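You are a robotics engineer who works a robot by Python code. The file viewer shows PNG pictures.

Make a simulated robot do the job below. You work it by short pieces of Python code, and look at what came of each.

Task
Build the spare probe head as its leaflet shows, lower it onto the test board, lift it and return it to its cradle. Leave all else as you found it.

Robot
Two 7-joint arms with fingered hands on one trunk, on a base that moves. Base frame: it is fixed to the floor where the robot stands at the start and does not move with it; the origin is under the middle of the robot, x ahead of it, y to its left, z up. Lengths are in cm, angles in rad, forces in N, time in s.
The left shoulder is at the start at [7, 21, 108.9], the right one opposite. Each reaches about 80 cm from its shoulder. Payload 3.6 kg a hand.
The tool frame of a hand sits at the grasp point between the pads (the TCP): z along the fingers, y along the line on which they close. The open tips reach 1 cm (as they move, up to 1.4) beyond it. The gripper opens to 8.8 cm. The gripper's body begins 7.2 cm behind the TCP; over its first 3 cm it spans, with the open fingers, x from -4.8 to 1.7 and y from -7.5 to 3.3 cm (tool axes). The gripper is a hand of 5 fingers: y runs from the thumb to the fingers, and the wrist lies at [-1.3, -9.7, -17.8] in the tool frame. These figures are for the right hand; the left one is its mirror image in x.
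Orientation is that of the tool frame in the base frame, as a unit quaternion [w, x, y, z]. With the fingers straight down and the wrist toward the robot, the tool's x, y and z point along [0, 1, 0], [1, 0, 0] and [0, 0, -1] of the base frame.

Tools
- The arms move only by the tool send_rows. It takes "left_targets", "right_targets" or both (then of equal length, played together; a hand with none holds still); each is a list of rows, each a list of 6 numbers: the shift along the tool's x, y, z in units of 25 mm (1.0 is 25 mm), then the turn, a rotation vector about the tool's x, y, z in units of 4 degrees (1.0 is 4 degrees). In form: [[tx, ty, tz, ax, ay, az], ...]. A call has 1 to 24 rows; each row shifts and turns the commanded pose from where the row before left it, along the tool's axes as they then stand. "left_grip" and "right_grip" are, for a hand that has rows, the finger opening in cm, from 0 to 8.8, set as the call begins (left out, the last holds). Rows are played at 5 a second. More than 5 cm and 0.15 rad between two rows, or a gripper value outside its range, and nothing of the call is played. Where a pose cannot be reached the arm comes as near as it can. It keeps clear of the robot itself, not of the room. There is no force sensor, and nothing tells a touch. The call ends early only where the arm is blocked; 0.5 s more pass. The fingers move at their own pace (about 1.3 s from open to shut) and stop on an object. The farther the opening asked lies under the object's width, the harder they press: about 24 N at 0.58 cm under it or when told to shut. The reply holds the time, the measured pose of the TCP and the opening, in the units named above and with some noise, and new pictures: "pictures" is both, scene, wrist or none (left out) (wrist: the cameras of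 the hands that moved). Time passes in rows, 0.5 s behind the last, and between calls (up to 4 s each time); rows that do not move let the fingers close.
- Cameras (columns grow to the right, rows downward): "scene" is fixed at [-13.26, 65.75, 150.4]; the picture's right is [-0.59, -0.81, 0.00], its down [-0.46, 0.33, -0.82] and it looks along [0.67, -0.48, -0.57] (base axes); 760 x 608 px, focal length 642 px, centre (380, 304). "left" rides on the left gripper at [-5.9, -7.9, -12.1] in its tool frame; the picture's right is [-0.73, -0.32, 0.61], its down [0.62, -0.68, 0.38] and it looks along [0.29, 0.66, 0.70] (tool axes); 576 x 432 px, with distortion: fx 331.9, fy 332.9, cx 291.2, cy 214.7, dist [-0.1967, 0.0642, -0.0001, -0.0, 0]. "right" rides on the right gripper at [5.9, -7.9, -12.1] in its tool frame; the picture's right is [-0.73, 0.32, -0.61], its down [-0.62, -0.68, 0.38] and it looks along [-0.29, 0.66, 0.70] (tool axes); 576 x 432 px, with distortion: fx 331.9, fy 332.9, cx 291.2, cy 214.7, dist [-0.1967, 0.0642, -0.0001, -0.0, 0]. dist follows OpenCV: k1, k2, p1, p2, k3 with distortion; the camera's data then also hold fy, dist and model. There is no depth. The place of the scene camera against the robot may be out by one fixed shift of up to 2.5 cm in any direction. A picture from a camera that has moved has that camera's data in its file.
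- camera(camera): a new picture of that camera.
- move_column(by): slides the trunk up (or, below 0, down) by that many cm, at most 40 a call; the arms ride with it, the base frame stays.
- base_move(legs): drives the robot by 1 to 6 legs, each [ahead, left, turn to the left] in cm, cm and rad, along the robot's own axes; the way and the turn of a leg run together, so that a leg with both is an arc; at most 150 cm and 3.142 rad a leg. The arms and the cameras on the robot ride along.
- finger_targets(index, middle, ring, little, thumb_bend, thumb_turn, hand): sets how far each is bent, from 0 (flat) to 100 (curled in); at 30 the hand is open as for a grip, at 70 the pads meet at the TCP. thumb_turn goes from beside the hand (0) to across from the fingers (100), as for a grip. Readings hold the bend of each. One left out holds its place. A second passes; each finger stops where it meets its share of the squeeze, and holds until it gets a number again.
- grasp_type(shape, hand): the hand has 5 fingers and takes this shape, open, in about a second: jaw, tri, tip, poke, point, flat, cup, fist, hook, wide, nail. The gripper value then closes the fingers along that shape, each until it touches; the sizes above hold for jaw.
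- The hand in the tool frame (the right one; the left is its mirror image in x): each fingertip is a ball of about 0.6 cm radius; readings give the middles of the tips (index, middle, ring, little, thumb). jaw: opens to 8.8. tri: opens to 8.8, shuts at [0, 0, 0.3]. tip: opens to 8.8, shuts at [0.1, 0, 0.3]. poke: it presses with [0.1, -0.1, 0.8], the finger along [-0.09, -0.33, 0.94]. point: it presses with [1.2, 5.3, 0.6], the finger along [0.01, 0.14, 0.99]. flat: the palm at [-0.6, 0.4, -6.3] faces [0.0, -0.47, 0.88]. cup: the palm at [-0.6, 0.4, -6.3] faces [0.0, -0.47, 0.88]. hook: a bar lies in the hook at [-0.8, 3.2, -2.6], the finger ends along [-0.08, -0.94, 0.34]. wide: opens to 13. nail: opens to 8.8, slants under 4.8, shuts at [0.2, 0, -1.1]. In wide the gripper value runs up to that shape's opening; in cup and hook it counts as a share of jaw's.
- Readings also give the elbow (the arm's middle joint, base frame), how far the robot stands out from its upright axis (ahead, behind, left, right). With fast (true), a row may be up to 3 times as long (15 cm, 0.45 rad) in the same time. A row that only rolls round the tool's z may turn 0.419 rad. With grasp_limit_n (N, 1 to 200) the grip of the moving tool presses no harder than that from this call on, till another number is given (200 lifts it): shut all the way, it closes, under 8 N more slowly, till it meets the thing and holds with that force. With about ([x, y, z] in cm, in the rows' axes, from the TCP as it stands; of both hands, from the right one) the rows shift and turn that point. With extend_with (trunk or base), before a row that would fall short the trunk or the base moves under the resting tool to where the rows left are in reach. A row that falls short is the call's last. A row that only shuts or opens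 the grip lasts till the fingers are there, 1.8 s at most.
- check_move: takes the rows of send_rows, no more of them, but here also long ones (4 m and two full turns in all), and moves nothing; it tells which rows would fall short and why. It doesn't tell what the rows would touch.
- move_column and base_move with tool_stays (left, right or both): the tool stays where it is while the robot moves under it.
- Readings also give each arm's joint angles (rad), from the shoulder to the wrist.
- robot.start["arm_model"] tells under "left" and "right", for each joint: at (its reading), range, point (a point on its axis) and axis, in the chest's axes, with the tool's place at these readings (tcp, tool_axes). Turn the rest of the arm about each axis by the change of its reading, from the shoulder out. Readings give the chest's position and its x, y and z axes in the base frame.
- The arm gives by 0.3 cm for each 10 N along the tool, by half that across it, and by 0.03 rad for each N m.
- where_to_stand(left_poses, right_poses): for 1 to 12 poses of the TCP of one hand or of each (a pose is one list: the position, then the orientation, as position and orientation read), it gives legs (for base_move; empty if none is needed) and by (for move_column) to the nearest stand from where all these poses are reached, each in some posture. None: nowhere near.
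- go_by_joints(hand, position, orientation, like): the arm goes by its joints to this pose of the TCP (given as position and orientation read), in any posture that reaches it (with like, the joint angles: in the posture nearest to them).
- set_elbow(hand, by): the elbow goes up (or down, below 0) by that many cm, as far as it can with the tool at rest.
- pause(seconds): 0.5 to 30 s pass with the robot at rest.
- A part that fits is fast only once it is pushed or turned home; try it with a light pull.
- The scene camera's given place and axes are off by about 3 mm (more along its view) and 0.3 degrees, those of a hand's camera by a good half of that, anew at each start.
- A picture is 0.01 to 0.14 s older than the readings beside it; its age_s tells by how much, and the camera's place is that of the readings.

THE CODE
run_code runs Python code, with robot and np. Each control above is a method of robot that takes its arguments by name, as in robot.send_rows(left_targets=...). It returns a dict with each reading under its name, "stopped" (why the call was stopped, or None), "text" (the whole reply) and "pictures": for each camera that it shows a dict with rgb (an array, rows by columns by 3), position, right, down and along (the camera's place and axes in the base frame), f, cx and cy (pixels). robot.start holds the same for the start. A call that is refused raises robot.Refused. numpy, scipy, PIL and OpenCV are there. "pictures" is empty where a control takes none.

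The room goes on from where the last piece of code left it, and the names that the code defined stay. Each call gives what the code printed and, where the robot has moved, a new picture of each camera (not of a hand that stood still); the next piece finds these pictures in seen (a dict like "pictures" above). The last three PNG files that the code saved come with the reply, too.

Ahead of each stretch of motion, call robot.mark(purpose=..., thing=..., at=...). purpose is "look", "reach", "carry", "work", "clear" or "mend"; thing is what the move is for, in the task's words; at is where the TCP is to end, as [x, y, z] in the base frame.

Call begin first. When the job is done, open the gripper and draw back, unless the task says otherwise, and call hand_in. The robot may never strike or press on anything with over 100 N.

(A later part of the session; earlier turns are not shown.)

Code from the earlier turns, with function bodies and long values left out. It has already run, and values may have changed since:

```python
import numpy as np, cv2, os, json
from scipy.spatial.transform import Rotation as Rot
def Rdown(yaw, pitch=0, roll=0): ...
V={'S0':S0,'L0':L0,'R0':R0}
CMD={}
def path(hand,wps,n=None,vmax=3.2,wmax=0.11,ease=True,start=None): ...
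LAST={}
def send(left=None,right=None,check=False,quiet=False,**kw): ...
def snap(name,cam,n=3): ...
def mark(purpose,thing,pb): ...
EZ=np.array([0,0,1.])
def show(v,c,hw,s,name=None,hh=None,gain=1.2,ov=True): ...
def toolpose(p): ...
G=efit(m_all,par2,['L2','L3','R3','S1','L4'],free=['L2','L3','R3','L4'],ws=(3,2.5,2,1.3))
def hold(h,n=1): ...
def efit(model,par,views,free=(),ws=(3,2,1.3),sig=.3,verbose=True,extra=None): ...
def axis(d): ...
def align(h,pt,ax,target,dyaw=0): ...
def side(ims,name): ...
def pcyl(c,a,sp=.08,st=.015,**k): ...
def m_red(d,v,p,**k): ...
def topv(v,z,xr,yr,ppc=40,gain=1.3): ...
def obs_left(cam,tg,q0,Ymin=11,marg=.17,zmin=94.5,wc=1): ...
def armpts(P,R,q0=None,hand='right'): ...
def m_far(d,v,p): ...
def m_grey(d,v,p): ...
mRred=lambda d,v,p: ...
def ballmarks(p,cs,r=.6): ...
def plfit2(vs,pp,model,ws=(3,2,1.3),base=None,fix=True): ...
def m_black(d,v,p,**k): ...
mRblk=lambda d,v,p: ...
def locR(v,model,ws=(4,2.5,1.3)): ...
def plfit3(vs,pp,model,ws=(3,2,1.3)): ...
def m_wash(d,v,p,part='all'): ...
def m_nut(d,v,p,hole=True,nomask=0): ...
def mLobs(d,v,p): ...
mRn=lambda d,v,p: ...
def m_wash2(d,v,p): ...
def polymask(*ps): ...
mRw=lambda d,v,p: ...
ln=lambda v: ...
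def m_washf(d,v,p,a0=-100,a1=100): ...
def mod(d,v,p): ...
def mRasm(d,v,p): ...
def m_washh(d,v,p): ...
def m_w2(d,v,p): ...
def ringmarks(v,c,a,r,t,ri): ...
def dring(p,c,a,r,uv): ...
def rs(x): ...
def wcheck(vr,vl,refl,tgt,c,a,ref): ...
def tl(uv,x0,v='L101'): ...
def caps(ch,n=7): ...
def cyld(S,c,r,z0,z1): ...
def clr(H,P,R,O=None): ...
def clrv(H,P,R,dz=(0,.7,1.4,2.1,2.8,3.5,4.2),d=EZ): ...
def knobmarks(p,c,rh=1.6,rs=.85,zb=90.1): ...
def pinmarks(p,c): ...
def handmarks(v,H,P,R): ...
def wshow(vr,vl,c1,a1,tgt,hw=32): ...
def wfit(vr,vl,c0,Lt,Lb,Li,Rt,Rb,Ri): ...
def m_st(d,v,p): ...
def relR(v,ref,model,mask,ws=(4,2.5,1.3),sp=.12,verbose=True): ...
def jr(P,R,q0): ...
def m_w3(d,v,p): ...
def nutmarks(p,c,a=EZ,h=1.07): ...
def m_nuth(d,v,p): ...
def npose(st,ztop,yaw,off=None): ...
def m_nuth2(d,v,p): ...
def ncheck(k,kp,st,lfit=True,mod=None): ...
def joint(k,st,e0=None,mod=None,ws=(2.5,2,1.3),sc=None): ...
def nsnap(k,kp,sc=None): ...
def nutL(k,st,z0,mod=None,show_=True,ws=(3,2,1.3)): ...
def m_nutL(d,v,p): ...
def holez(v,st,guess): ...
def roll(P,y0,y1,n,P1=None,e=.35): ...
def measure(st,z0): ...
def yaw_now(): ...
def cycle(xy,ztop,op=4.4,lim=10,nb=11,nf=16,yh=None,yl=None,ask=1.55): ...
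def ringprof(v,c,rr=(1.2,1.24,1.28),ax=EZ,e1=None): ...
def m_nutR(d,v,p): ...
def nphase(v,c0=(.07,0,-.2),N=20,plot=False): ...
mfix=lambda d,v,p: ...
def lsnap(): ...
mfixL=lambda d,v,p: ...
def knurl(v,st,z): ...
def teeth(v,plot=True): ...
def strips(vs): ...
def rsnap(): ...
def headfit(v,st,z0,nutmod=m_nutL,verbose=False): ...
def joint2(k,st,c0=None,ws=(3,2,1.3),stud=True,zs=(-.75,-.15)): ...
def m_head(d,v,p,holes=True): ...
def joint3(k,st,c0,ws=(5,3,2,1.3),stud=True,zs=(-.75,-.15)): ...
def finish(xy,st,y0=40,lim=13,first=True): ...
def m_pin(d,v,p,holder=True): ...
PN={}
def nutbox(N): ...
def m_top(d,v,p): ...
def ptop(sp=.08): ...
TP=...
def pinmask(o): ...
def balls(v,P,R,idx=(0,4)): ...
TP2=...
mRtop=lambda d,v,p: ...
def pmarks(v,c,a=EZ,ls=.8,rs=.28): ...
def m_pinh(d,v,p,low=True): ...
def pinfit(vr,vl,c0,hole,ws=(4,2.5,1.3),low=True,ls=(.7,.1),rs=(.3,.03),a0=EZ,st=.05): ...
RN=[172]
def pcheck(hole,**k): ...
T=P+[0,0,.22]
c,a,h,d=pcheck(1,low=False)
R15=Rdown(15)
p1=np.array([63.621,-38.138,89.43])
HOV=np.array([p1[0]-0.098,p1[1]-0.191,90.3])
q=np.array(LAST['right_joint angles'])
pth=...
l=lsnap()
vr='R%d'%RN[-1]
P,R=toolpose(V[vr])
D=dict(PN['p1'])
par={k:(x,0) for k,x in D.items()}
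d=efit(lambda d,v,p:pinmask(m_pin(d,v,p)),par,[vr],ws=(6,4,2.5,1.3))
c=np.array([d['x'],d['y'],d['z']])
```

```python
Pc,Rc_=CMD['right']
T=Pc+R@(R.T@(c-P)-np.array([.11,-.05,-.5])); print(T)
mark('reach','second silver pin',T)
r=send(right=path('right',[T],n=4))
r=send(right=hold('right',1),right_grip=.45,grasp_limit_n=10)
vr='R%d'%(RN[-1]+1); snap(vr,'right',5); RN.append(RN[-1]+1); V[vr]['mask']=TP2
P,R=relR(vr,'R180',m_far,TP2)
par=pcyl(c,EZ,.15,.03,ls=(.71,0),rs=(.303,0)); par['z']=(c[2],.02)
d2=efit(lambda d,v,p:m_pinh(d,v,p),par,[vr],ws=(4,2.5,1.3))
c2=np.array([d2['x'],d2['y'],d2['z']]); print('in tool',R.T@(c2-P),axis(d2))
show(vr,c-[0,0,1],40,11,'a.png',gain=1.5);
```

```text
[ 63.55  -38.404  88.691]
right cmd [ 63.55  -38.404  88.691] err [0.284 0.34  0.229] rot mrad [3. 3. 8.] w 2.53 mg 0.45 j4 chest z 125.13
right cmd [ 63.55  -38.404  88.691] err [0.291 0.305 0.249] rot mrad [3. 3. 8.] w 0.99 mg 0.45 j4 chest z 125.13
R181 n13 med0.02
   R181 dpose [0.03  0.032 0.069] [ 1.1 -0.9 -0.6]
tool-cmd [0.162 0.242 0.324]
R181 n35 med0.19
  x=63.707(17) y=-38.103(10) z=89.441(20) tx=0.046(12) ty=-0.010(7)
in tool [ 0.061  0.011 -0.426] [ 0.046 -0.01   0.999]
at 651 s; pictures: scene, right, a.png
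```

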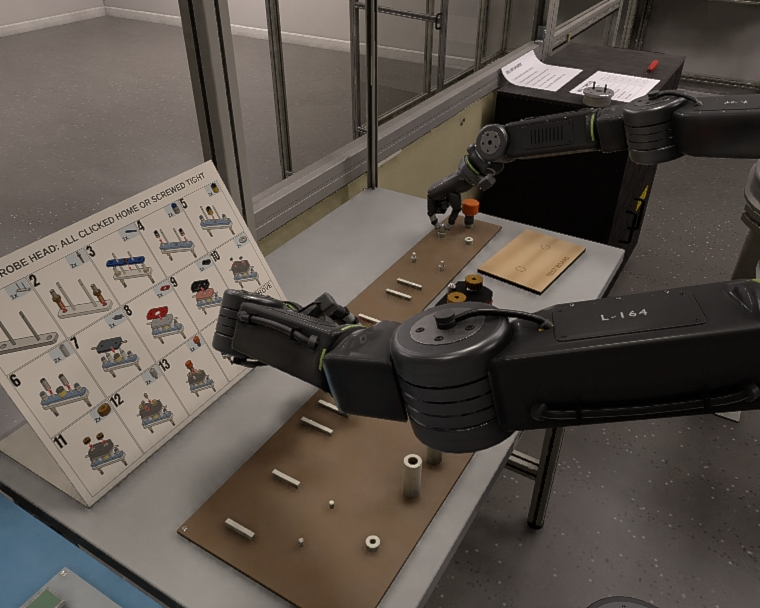

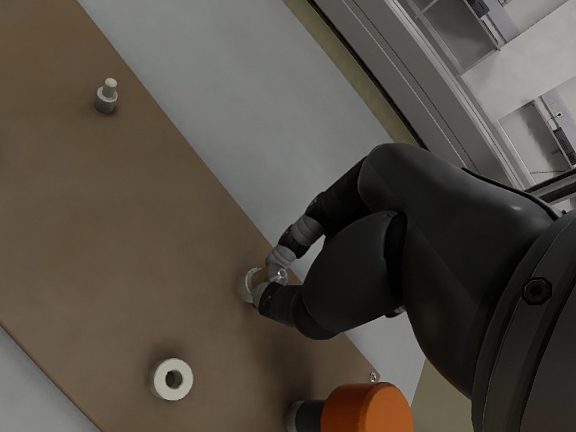

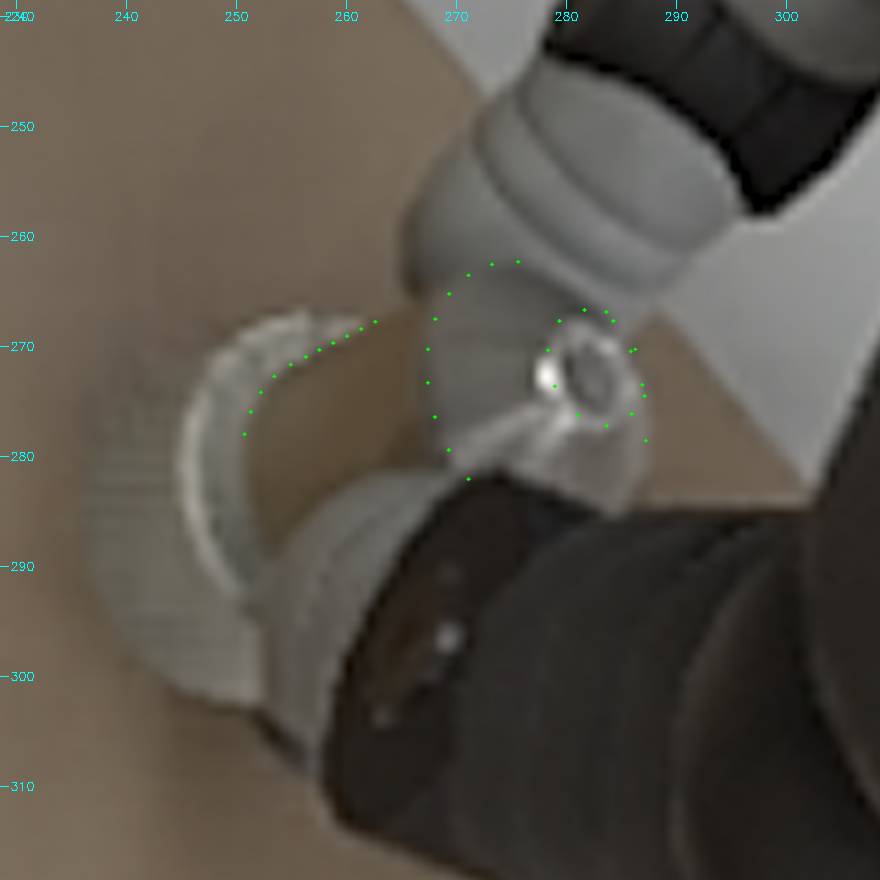

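```python
Rf=V['R179']['cmd'][1]; print(Rf, Rot.from_matrix(Rf@Rdown(8).T).as_rotvec())
q=np.array(LAST['right_joint angles'])
for y in (8,15,0):
    print(y,jr(np.array([40.85,-3.45,101.8]),Rdown(y),q)[:4],jr(np.array([40.85,-3.45,99.]),Rdown(y),q)[:4])
print(LAST['right_fingertips'],LAST['right_bend'])
P,R=CMD['right']
ft=np.array(LAST['right_fingertips']).reshape(-1,3) if not isinstance(LAST['right_fingertips'],dict) else np.array(list(LAST['right_fingertips'].values()))
print(ft)
```

```text
[[-0.139  0.99   0.   ]
 [ 0.99   0.139  0.   ]
 [ 0.     0.    -1.   ]] [ 0.  0. -0.]
8 (array([ 1.932,  0.378, -2.109,  2.104,  0.953, -1.112,  1.816]), np.float64(0.3015221183987624), np.int64(6), np.float64(0.0024016909188579894)) (array([ 1.842,  0.375, -2.114,  2.084,  0.864, -1.129,  1.837]), np.float64(0.28429901211764586), np.int64(6), np.float64(0.002504849516471683))
15 (array([ 1.864,  0.452, -2.043,  2.112,  0.916, -1.088,  1.648]), np.float64(0.32619201140814735), np.int64(6), np.float64(0.0023070257486173655)) (array([ 1.77 ,  0.451, -2.042,  2.092,  0.825, -1.103,  1.662]), np.float64(0.3111727900177592), np.int64(6), np.float64(0.002365446719121964))
0 (array([ 2.   ,  0.292, -2.17 ,  2.087,  1.02 , -1.133,  1.985]), np.float64(0.28029401540820786), np.int64(6), np.float64(0.002409858339117423)) (array([ 1.913,  0.286, -2.181,  2.067,  0.934, -1.152,  2.014]), np.float64(0.26184478442256265), np.int64(6), np.float64(0.00256157917001338))
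[[0.25, 0.78, 0.4], [-0.75, -0.29, -4.53], [-2.16, -0.59, -5.07], [-2.94, -0.68, -5.6], [0.05, -1.12, 0.16]] [69.0, 98.0, 99.0, 100.0, 64.0, 100.0]
[[ 0.25  0.78  0.4 ]
 [-0.75 -0.29 -4.53]
 [-2.16 -0.59 -5.07]
 [-2.94 -0.68 -5.6 ]
 [ 0.05 -1.12  0.16]]
at 651 s; pictures: none, as the robot has not moved
```

```python
P,R=CMD['right']
R8=Rdown(8)
HOV=np.array([40.87,-3.46,101.85])
mark('carry','second silver pin',HOV)
P1=P+[-.08,0,1.2]
pth=path('right',[P1,P+[-.15,0,3.0]],n=4,ease=False)
pth+=path('right',[(P+[-4,6,11],Rdown(14)),(HOV+[2.5,-7,4.5],Rdown(9)),(HOV+[0,-.3,2.4],R8),(HOV,R8)],n=20,start=pth[-1])
r=send(right=pth)
vr='R%d'%(RN[-1]+1); snap(vr,'right',5); RN.append(RN[-1]+1); V[vr]['mask']=TP2
l=lsnap()
efit(mRtop,{k:(x,0) for k,x in G.items()},[vr],free=[vr],ws=(6,4,2.5,1.3))
P,R=toolpose(V[vr]); print('tool-cmd',P-HOV)
c,a,h,d=pinfit(vr,l,P+R@np.array([.14,-.15,-.55]),-1,ls=(.71,.02),rs=(.303,.005)); print(c,a,h)
```

```text
right cmd [ 40.87  -3.46 101.85] err [0.225 0.283 0.09 ] rot mrad [-6.  1.  6.] w 0.87 mg 0.21 j6 chest z 124.87
R182 n183 med0.22
   R182 dpose [-0.037 -0.066 -0.017] [-1.9  4.3 -0.8]
tool-cmd [0.011 0.116 0.187]
R182 n219 med0.19 | L181 n275 med0.17
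  b_x=42.808(10) b_y=-3.257(10) b_z=98.642(11) b_a=-0.002(2) b_p=0.001(2) b_r=0.006(2) l_x=42.778(11) l_y=-0.401(11) l_z=100.506(11) r_x=42.752(18) r_y=-6.006(50) r_z=100.478(17) x=40.659(16) y=-3.100(15) z=102.621(13) tx=0.029(6) ty=-0.019(7) ls=0.768(11) rs=0.298(4)
   R182 dpose [-0.047  0.006 -0.047] [-0.3 -1.7 -0.1]
   L181 dpose [ 0.003 -0.002 -0.002] [-0.   0.1  0.1]
tool-cmd [-0.015  0.117  0.157] in hand [ 0.267 -0.159 -0.615] stem end - hole [-0.178  0.202  1.41 ]
[ 40.659  -3.1   102.621] [ 0.029 -0.019  0.999] [40.764 -3.253 98.645]
at 657 s; pictures: scene, right, a.png
```

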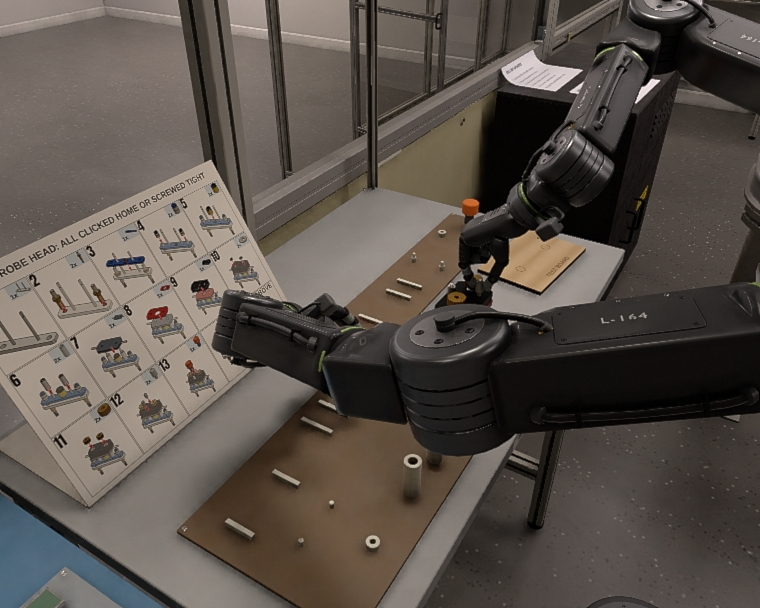

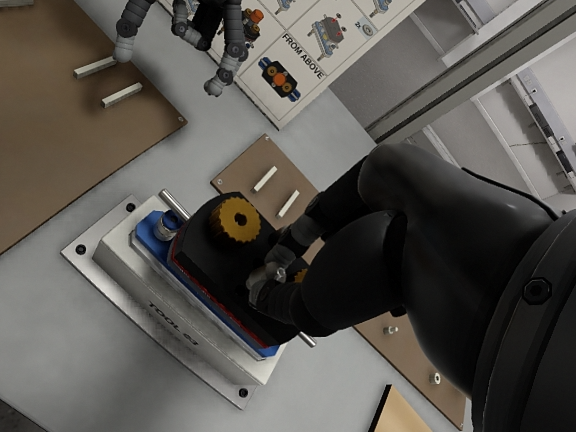

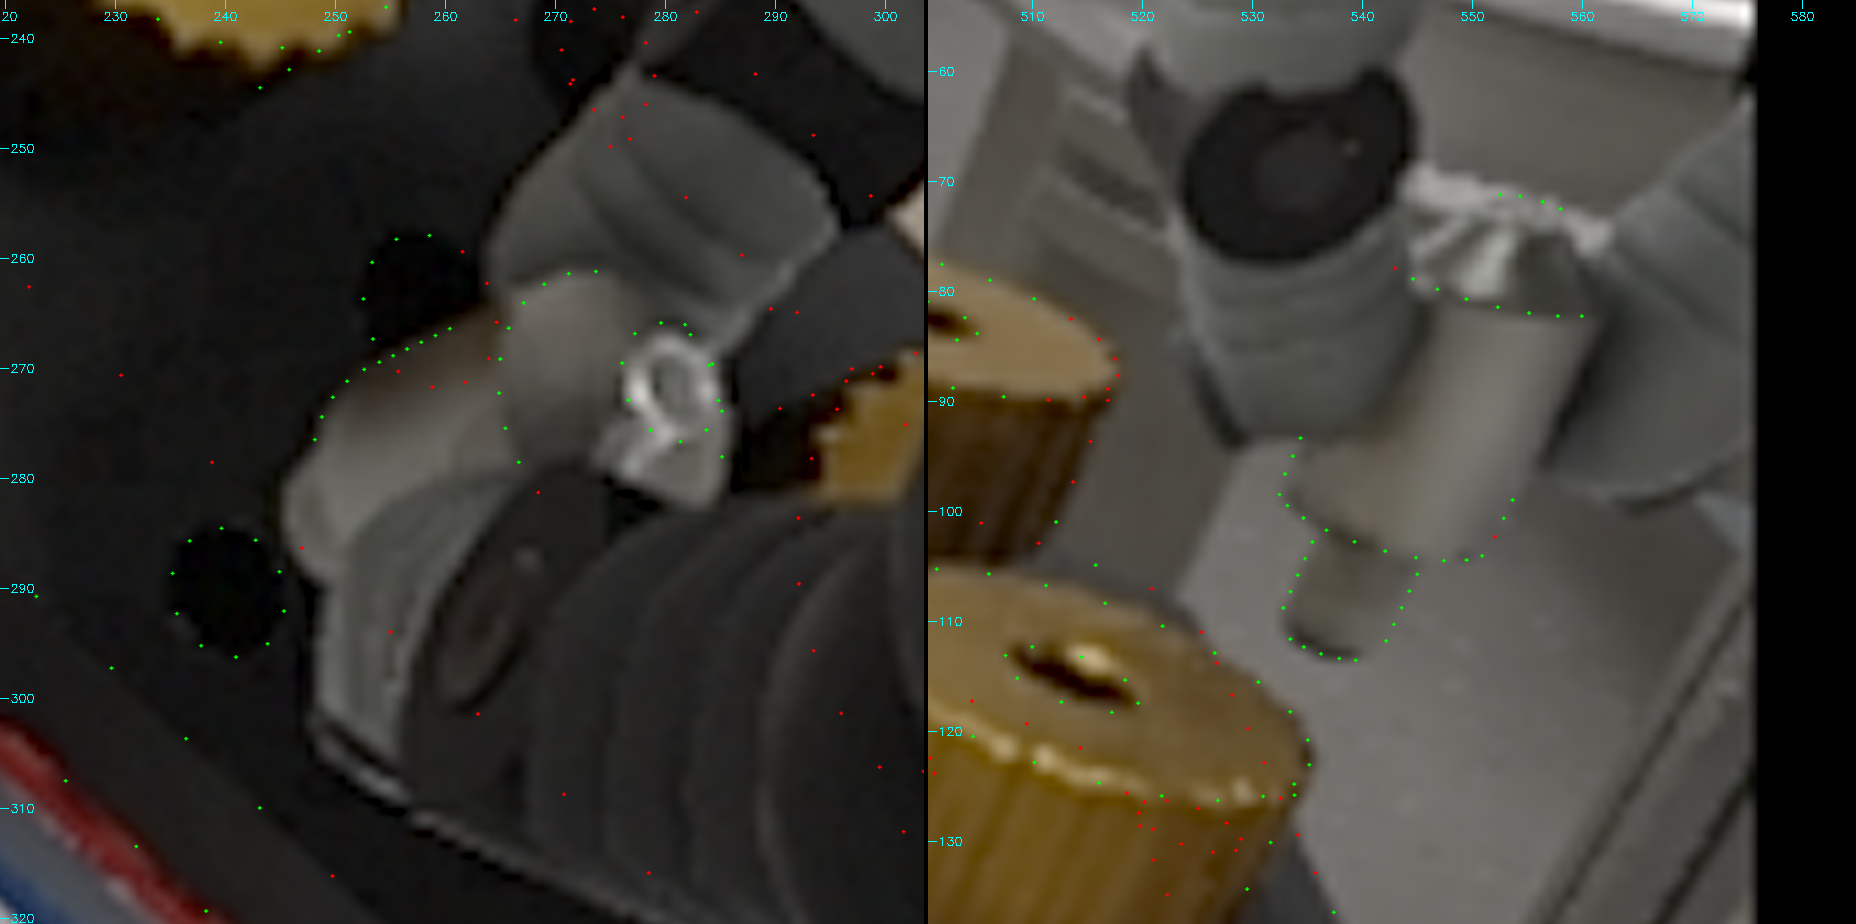

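```python
PO=np.array([.26,-.16,-.615])
Pn,Rn=align('right',c-a*2.56,a,h+[0,0,.27]); print(Pn)
r=send(right=path('right',[(Pn+[0,0,.5],Rn),(Pn,Rn)],n=4))
def pcheck2(hole,a0=EZ,st=.012,**k):
    vr='R%d'%(RN[-1]+1); snap(vr,'right',5); l=lsnap(); P,R=relR(vr,'R%d'%RN[-1],mRtop,TP2,verbose=False); RN.append(RN[-1]+1)
    return pinfit(vr,l,P+R@PO,hole,ls=(.76,.005),rs=(.3,.005),st=st,a0=a0,**k)
c,a,h,d=pcheck2(-1,low=False); print(c,a,h)
```

```text
[ 40.997  -3.628 100.717]
right cmd [ 40.997  -3.628 100.717] err [0.106 0.08  0.113] rot mrad [-0.  1.  6.] w 0.86 mg 0.19 j6 chest z 124.87
tool-cmd [0.003 0.057 0.285]
R183 n199 med0.20 | L182 n239 med0.15
  b_x=42.811(10) b_y=-3.233(10) b_z=98.658(11) b_a=-0.003(2) b_p=-0.000(2) b_r=0.003(2) l_x=42.769(12) l_y=-0.427(11) l_z=100.481(11) r_x=42.747(18) r_y=-6.003(51) r_z=100.468(17) x=40.815(17) y=-3.374(15) z=101.532(17) tx=-0.006(10) ty=0.008(8) ls=0.760(5) rs=0.300(5)
   R183 dpose [-0.031 -0.02  -0.021] [ 0.5 -1.1  0.3]
   L182 dpose [-0.011 -0.003 -0.018] [-0.3 -0.2  0.1]
tool-cmd [-0.014  0.046  0.272] in hand [ 0.218 -0.124 -0.551] stem end - hole [ 0.063 -0.167  0.315]
[ 40.815  -3.374 101.532] [-0.006  0.008  1.   ] [40.766 -3.227 98.657]
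at 658 s; pictures: scene, right, a.png
```

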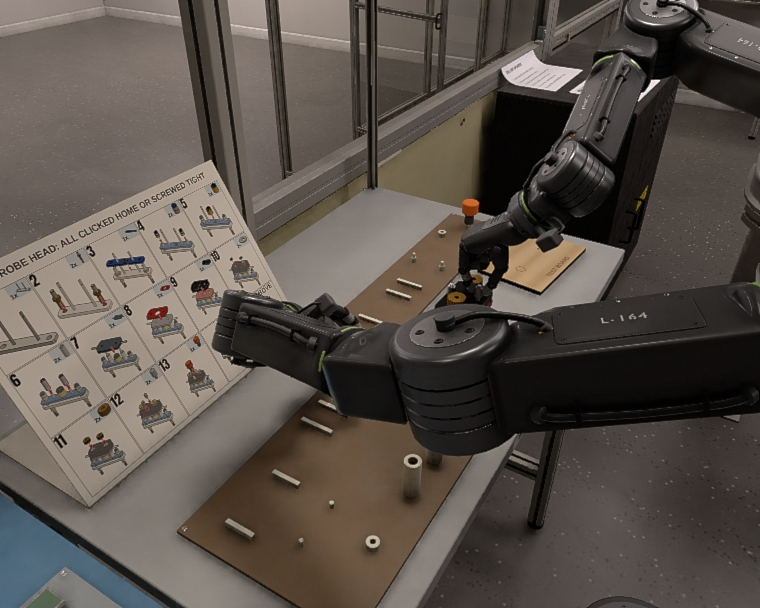

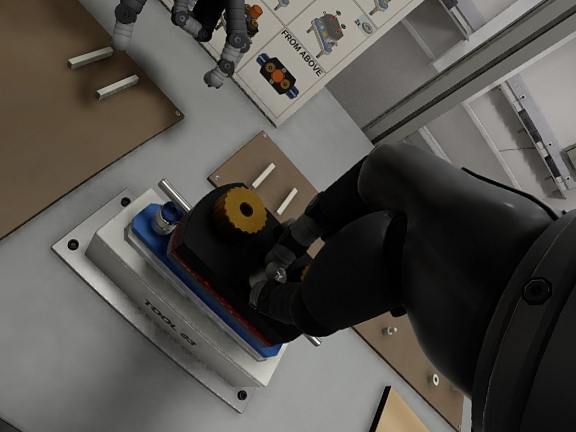

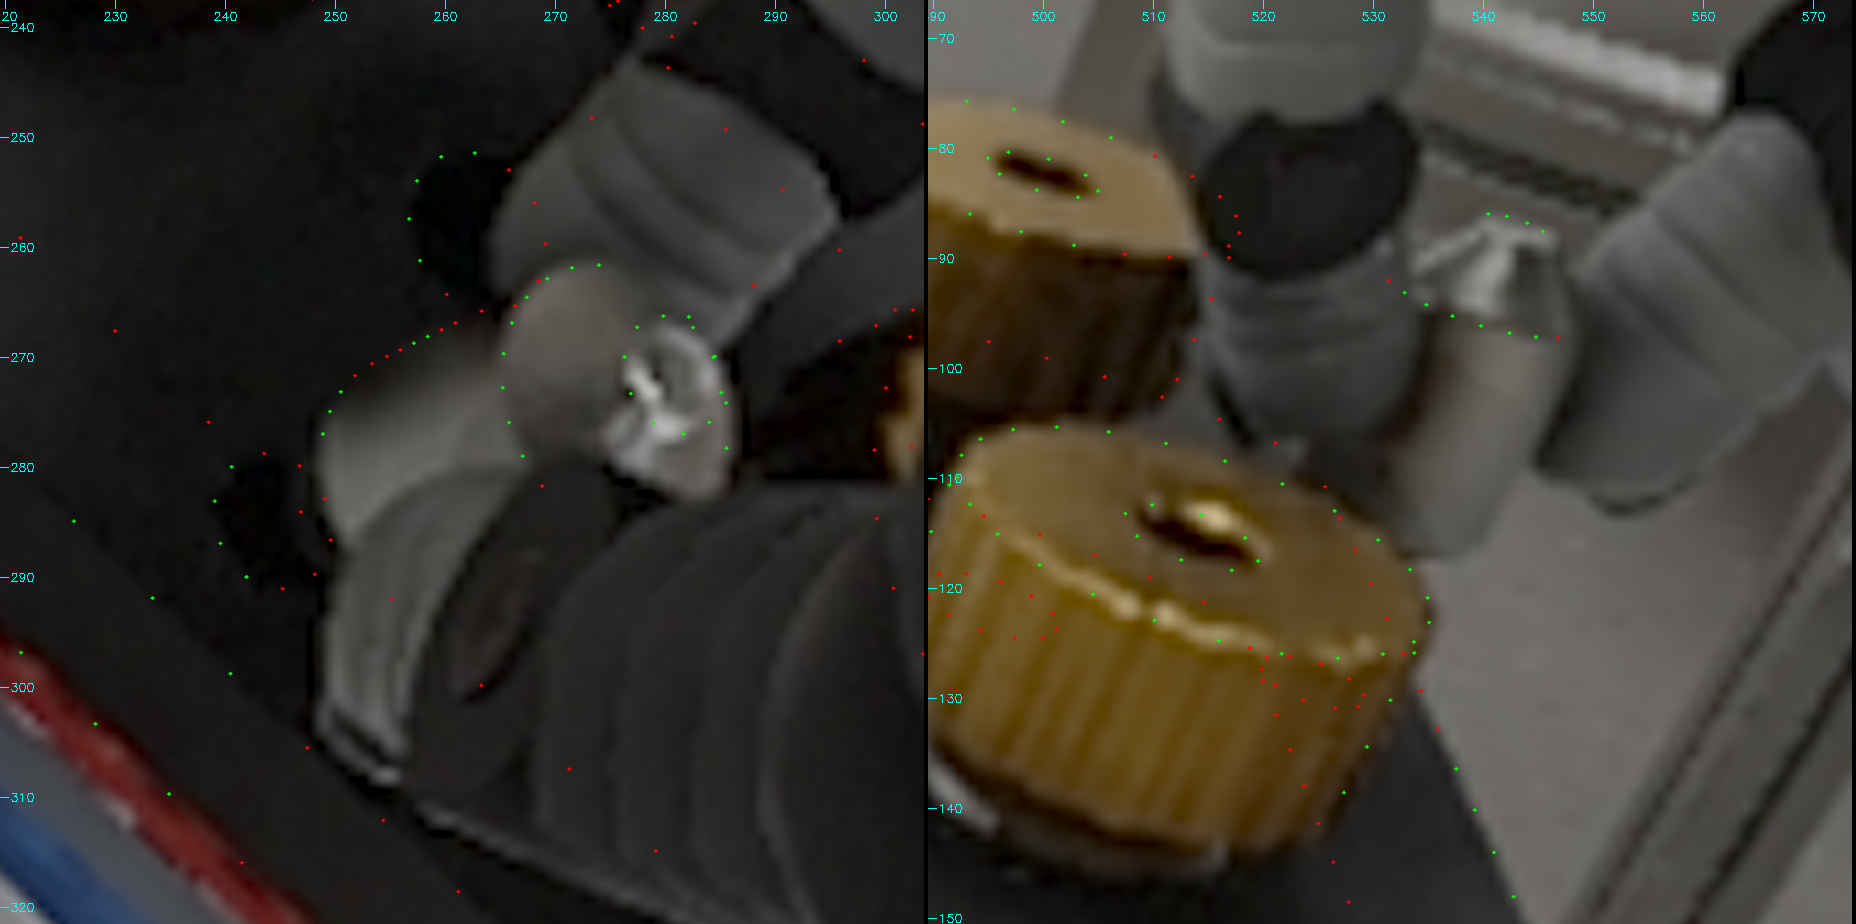

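```python
P,R=CMD['right']
r=send(right=path('right',[P+[-.045,.15,-.2]],n=2,ease=False))
PO=np.array([.24,-.14,-.58])
c,a,h,d=pcheck2(-1,low=False); print(c,a,h)
```

```text
right cmd [ 40.952  -3.478 100.517] err [0.128 0.135 0.213] rot mrad [1. 2. 8.] w 0.87 mg 0.20 j6 chest z 124.91
tool-cmd [0.004 0.005 0.255]
R184 n196 med0.15 | L183 n239 med0.14
  b_x=42.813(10) b_y=-3.236(10) b_z=98.660(11) b_a=-0.001(2) b_p=-0.000(2) b_r=0.003(2) l_x=42.783(11) l_y=-0.408(11) l_z=100.500(11) r_x=42.748(18) r_y=-6.008(51) r_z=100.472(17) x=40.762(16) y=-3.260(14) z=101.308(16) tx=-0.011(10) ty=0.005(7) ls=0.760(5) rs=0.300(5)
   R184 dpose [-0.032  0.002 -0.037] [-0.2 -1.4  0. ]
   L183 dpose [-0.     0.    -0.007] [-0.1 -0.  -0. ]
tool-cmd [-0.012  0.004  0.231] in hand [ 0.225 -0.133 -0.568] stem end - hole [ 0.021 -0.038  0.089]
[ 40.762  -3.26  101.308] [-0.011  0.005  1.   ] [40.769 -3.234 98.659]
at 659 s; pictures: scene, a.png
```

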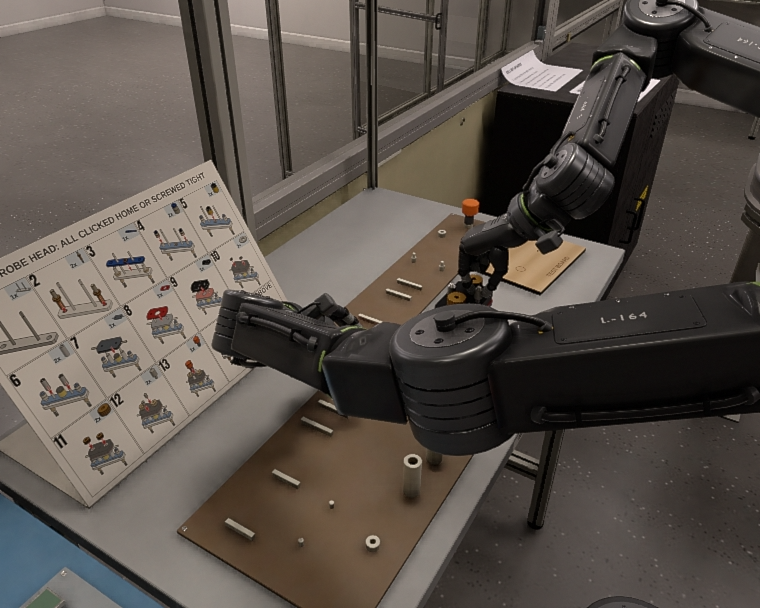

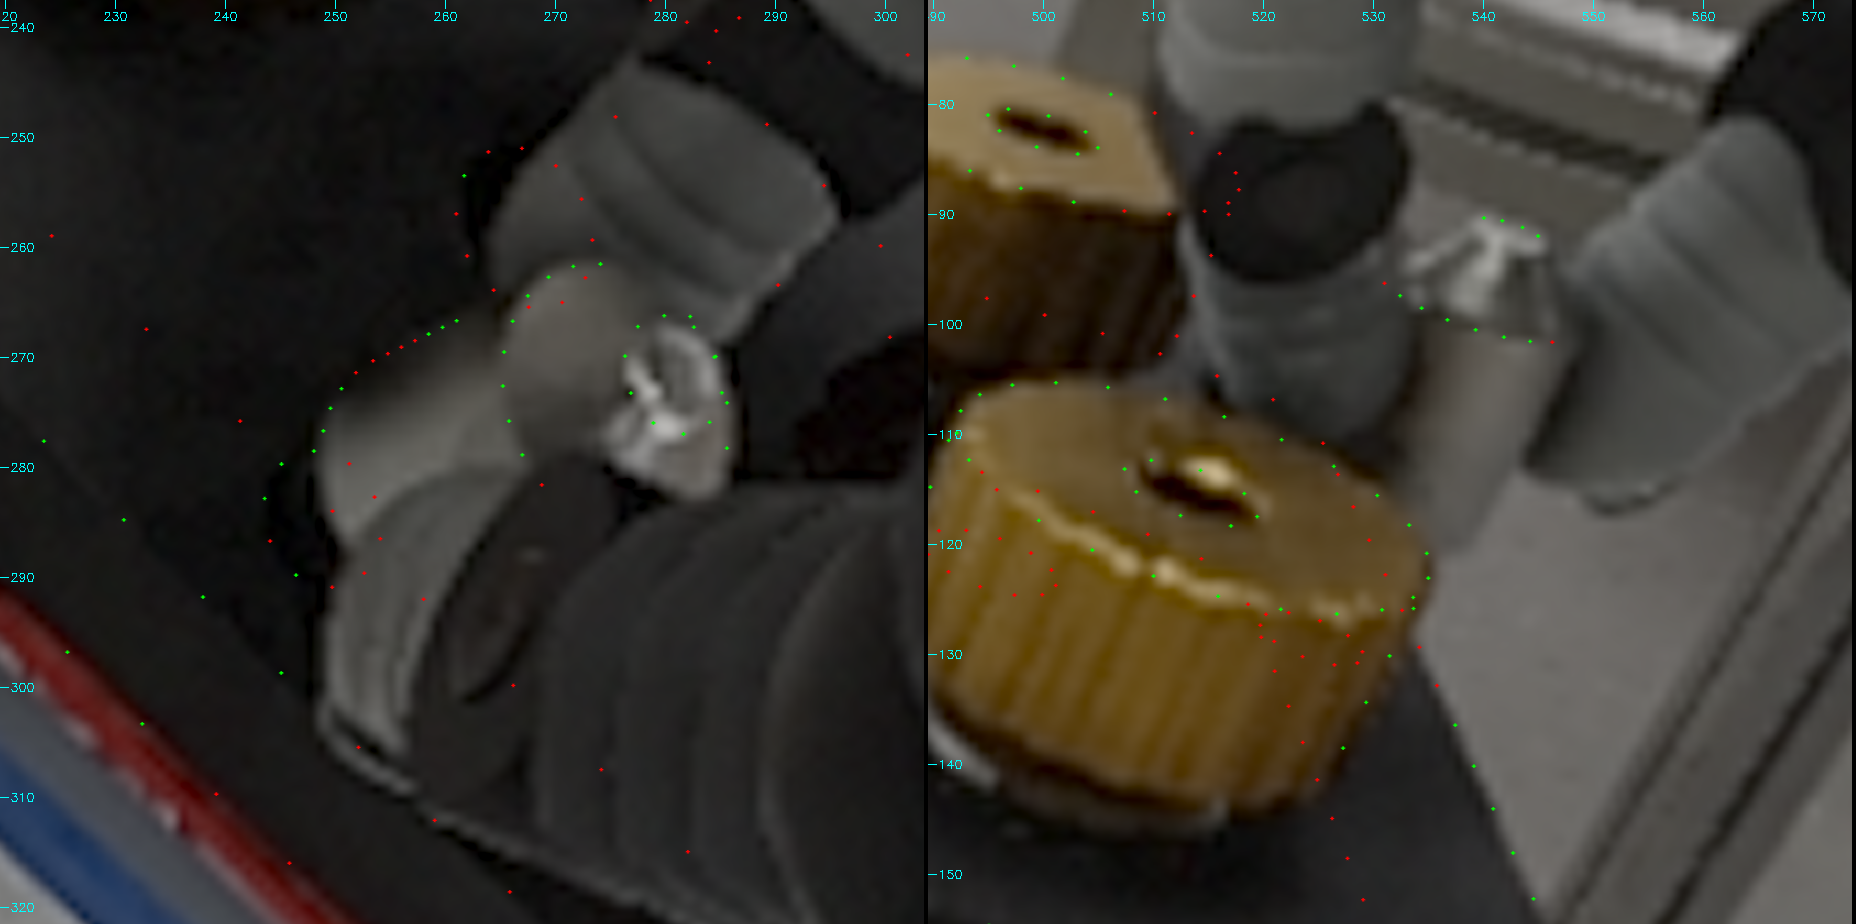

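```python
P,R=CMD['right']
T=P+[0,.09,-.65]
mark('work','second silver pin: press into the near hole',T-[0,0,.7])
r=send(right=path('right',[T],n=4,ease=False))
c,a,h,d=pcheck2(-1,low=False,st=.02); print(c,a,h)
```

```text
right cmd [40.952 -3.388 99.867] err [0.116 0.147 0.503] rot mrad [ 1. -0.  8.] w 0.97 mg 0.20 j6 chest z 124.99
tool-cmd [0.003 0.064 0.569]
R185 n185 med0.18 | L184 n237 med0.13
  b_x=42.809(10) b_y=-3.248(10) b_z=98.650(11) b_a=0.001(2) b_p=0.000(2) b_r=0.004(2) l_x=42.785(11) l_y=-0.410(11) l_z=100.501(11) r_x=42.747(18) r_y=-6.011(51) r_z=100.473(18) x=40.780(17) y=-3.052(16) z=101.041(17) tx=-0.021(14) ty=0.061(11) ls=0.760(5) rs=0.300(5)
   R185 dpose [-0.042  0.004 -0.04 ] [-0.3 -1.7 -0. ]
   L184 dpose [-0.007 -0.002 -0.005] [-0.1 -0.2 -0. ]
tool-cmd [-0.019  0.064  0.546] in hand [ 0.276 -0.096 -0.637] stem end - hole [ 0.068  0.041 -0.165]
[ 40.78   -3.052 101.041] [-0.021  0.061  0.998] [40.765 -3.249 98.651]
at 660 s; pictures: scene, right, a.png
```

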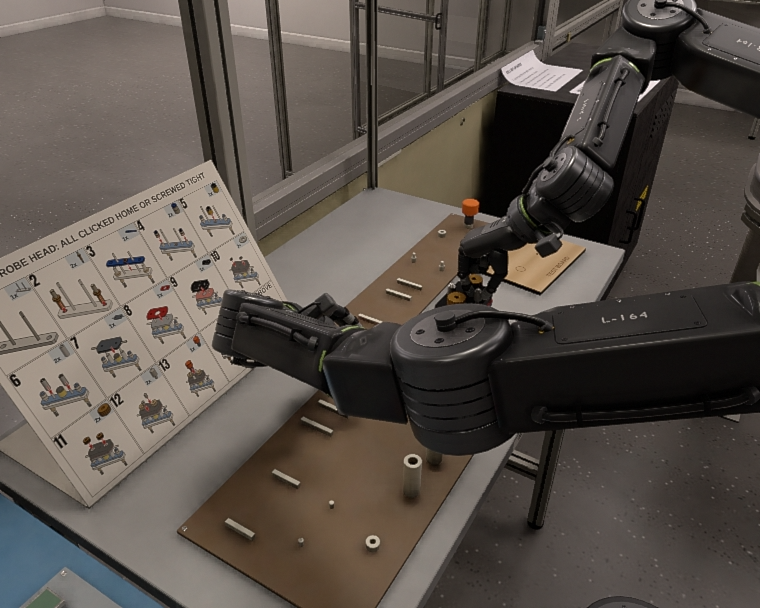

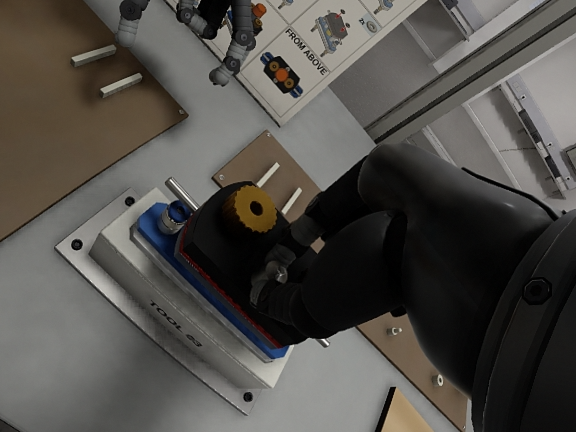

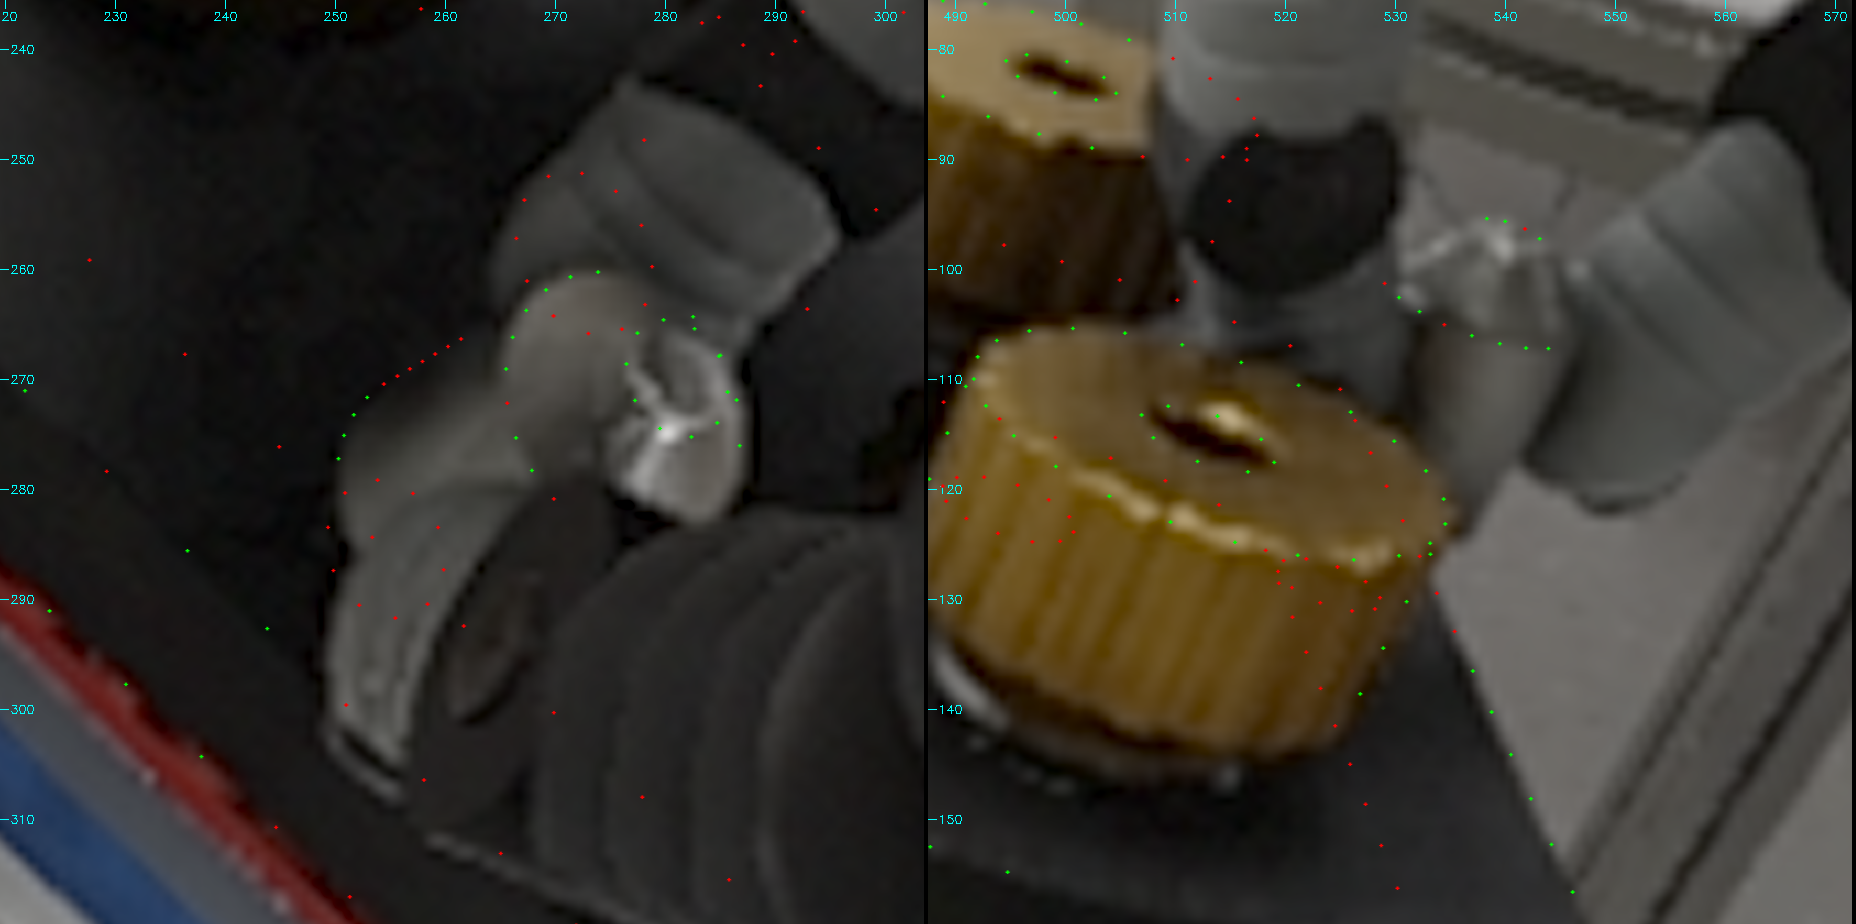

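```python
P,R=CMD['right']
r=send(right=path('right',[P+[-.01,-.19,0]],n=2,ease=False)+path('right',[P+[-.01,-.19,-.4]],n=3,ease=False,start=(P+[-.01,-.19,0],R)),right_grip=.3,grasp_limit_n=14)
c,a,h,d=pcheck2(-1,low=False,st=.02); print(c,a,h)
```

```text
right cmd [40.942 -3.578 99.467] err [0.073 0.132 0.523] rot mrad [7. 2. 7.] w 1.06 mg 0.20 j6 chest z 124.99
tool-cmd [0.039 0.071 0.615]
R186 n178 med0.19 | L185 n242 med0.14
  b_x=42.807(10) b_y=-3.234(11) b_z=98.654(11) b_a=-0.001(2) b_p=-0.001(2) b_r=0.003(2) l_x=42.765(11) l_y=-0.411(12) l_z=100.484(10) r_x=42.741(18) r_y=-6.004(51) r_z=100.465(17) x=40.791(16) y=-3.280(16) z=100.811(16) tx=-0.011(14) ty=-0.002(13) ls=0.760(5) rs=0.300(5)
   R186 dpose [-0.027 -0.003 -0.03 ] [-0.1 -1.1  0.1]
   L185 dpose [-0.023 -0.003 -0.02 ] [-0.3 -0.8  0. ]
tool-cmd [0.026 0.069 0.596] in hand [ 0.237 -0.123 -0.757] stem end - hole [ 0.056 -0.042 -0.401]
[ 40.791  -3.28  100.811] [-0.011 -0.002  1.   ] [40.763 -3.232 98.653]
at 662 s; pictures: scene, right, a.png
```

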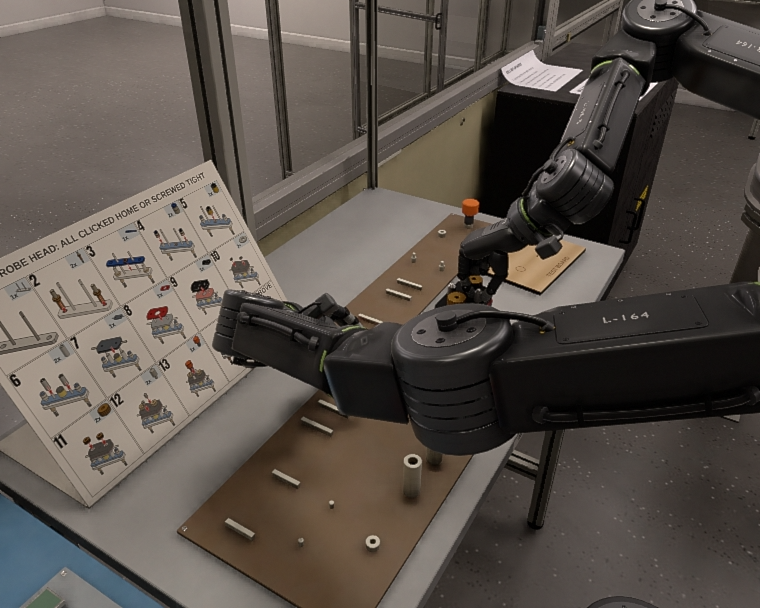

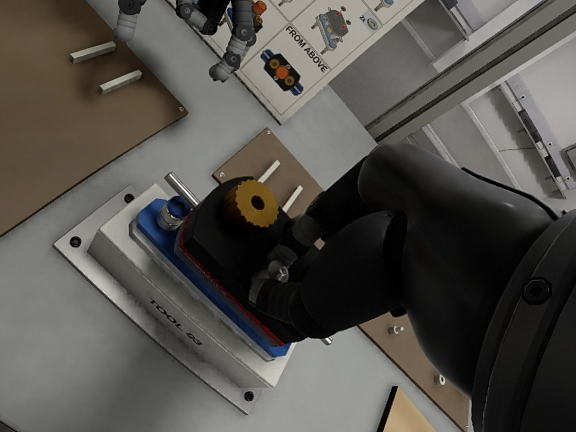

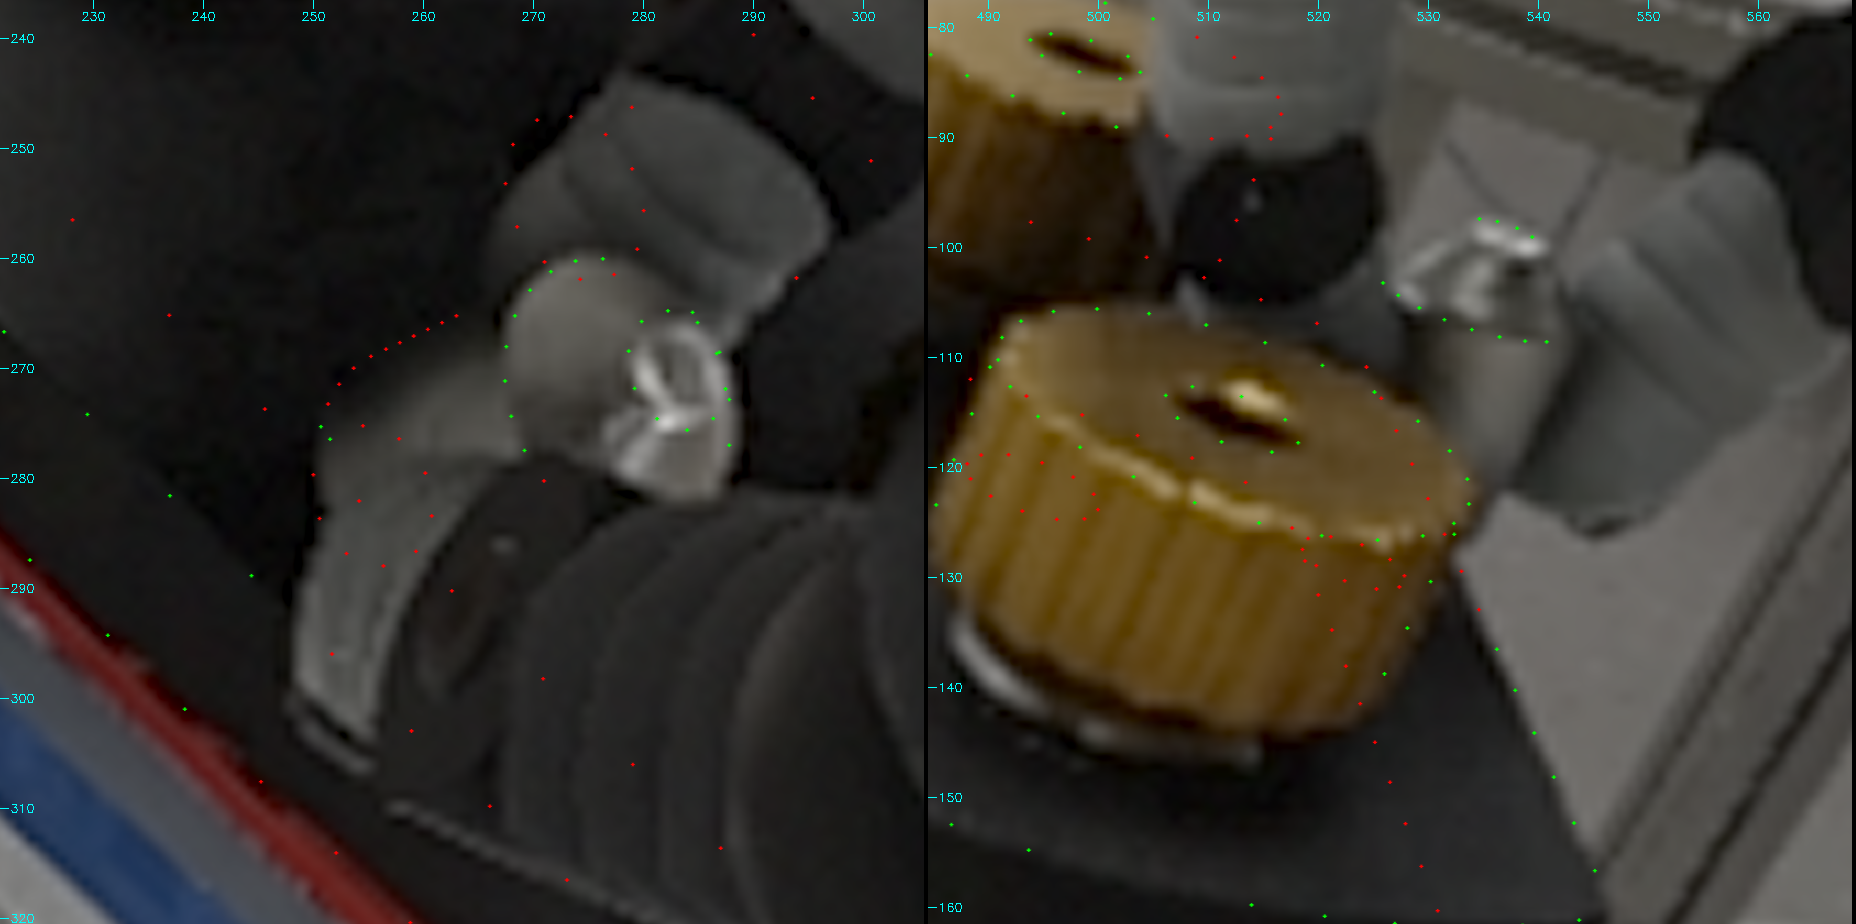

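```python
P,R=CMD['right']
r=send(right=path('right',[P+[-.02,.03,-.55]],n=3,ease=False))
PO=np.array([.24,-.125,-.76])
c,a,h,d=pcheck2(-1,low=False,st=.015); print(c,a,h)
```

```text
right cmd [40.922 -3.548 98.917] err [0.007 0.051 0.803] rot mrad [2. 1. 7.] w 1.06 mg 0.20 j6 chest z 125.0
tool-cmd [0.029 0.076 0.786]
R187 n172 med0.18 | L186 n244 med0.15
  b_x=42.793(10) b_y=-3.237(11) b_z=98.660(10) b_a=-0.001(2) b_p=-0.002(2) b_r=0.003(2) l_x=42.762(11) l_y=-0.405(13) l_z=100.487(10) r_x=42.734(18) r_y=-6.000(51) r_z=100.469(17) x=40.765(16) y=-3.231(15) z=100.448(15) tx=-0.007(12) ty=0.005(12) ls=0.760(5) rs=0.300(5)
   R187 dpose [-0.045 -0.001 -0.037] [-0.1 -1.8  0. ]
   L186 dpose [-0.017 -0.001  0.001] [-0.1 -0.8 -0.3]
tool-cmd [0.005 0.073 0.766] in hand [ 0.248 -0.106 -0.774] stem end - hole [ 0.034 -0.01  -0.768]
[ 40.765  -3.231 100.448] [-0.007  0.005  1.   ] [40.748 -3.234 98.656]
at 662 s; pictures: scene, right, a.png
```

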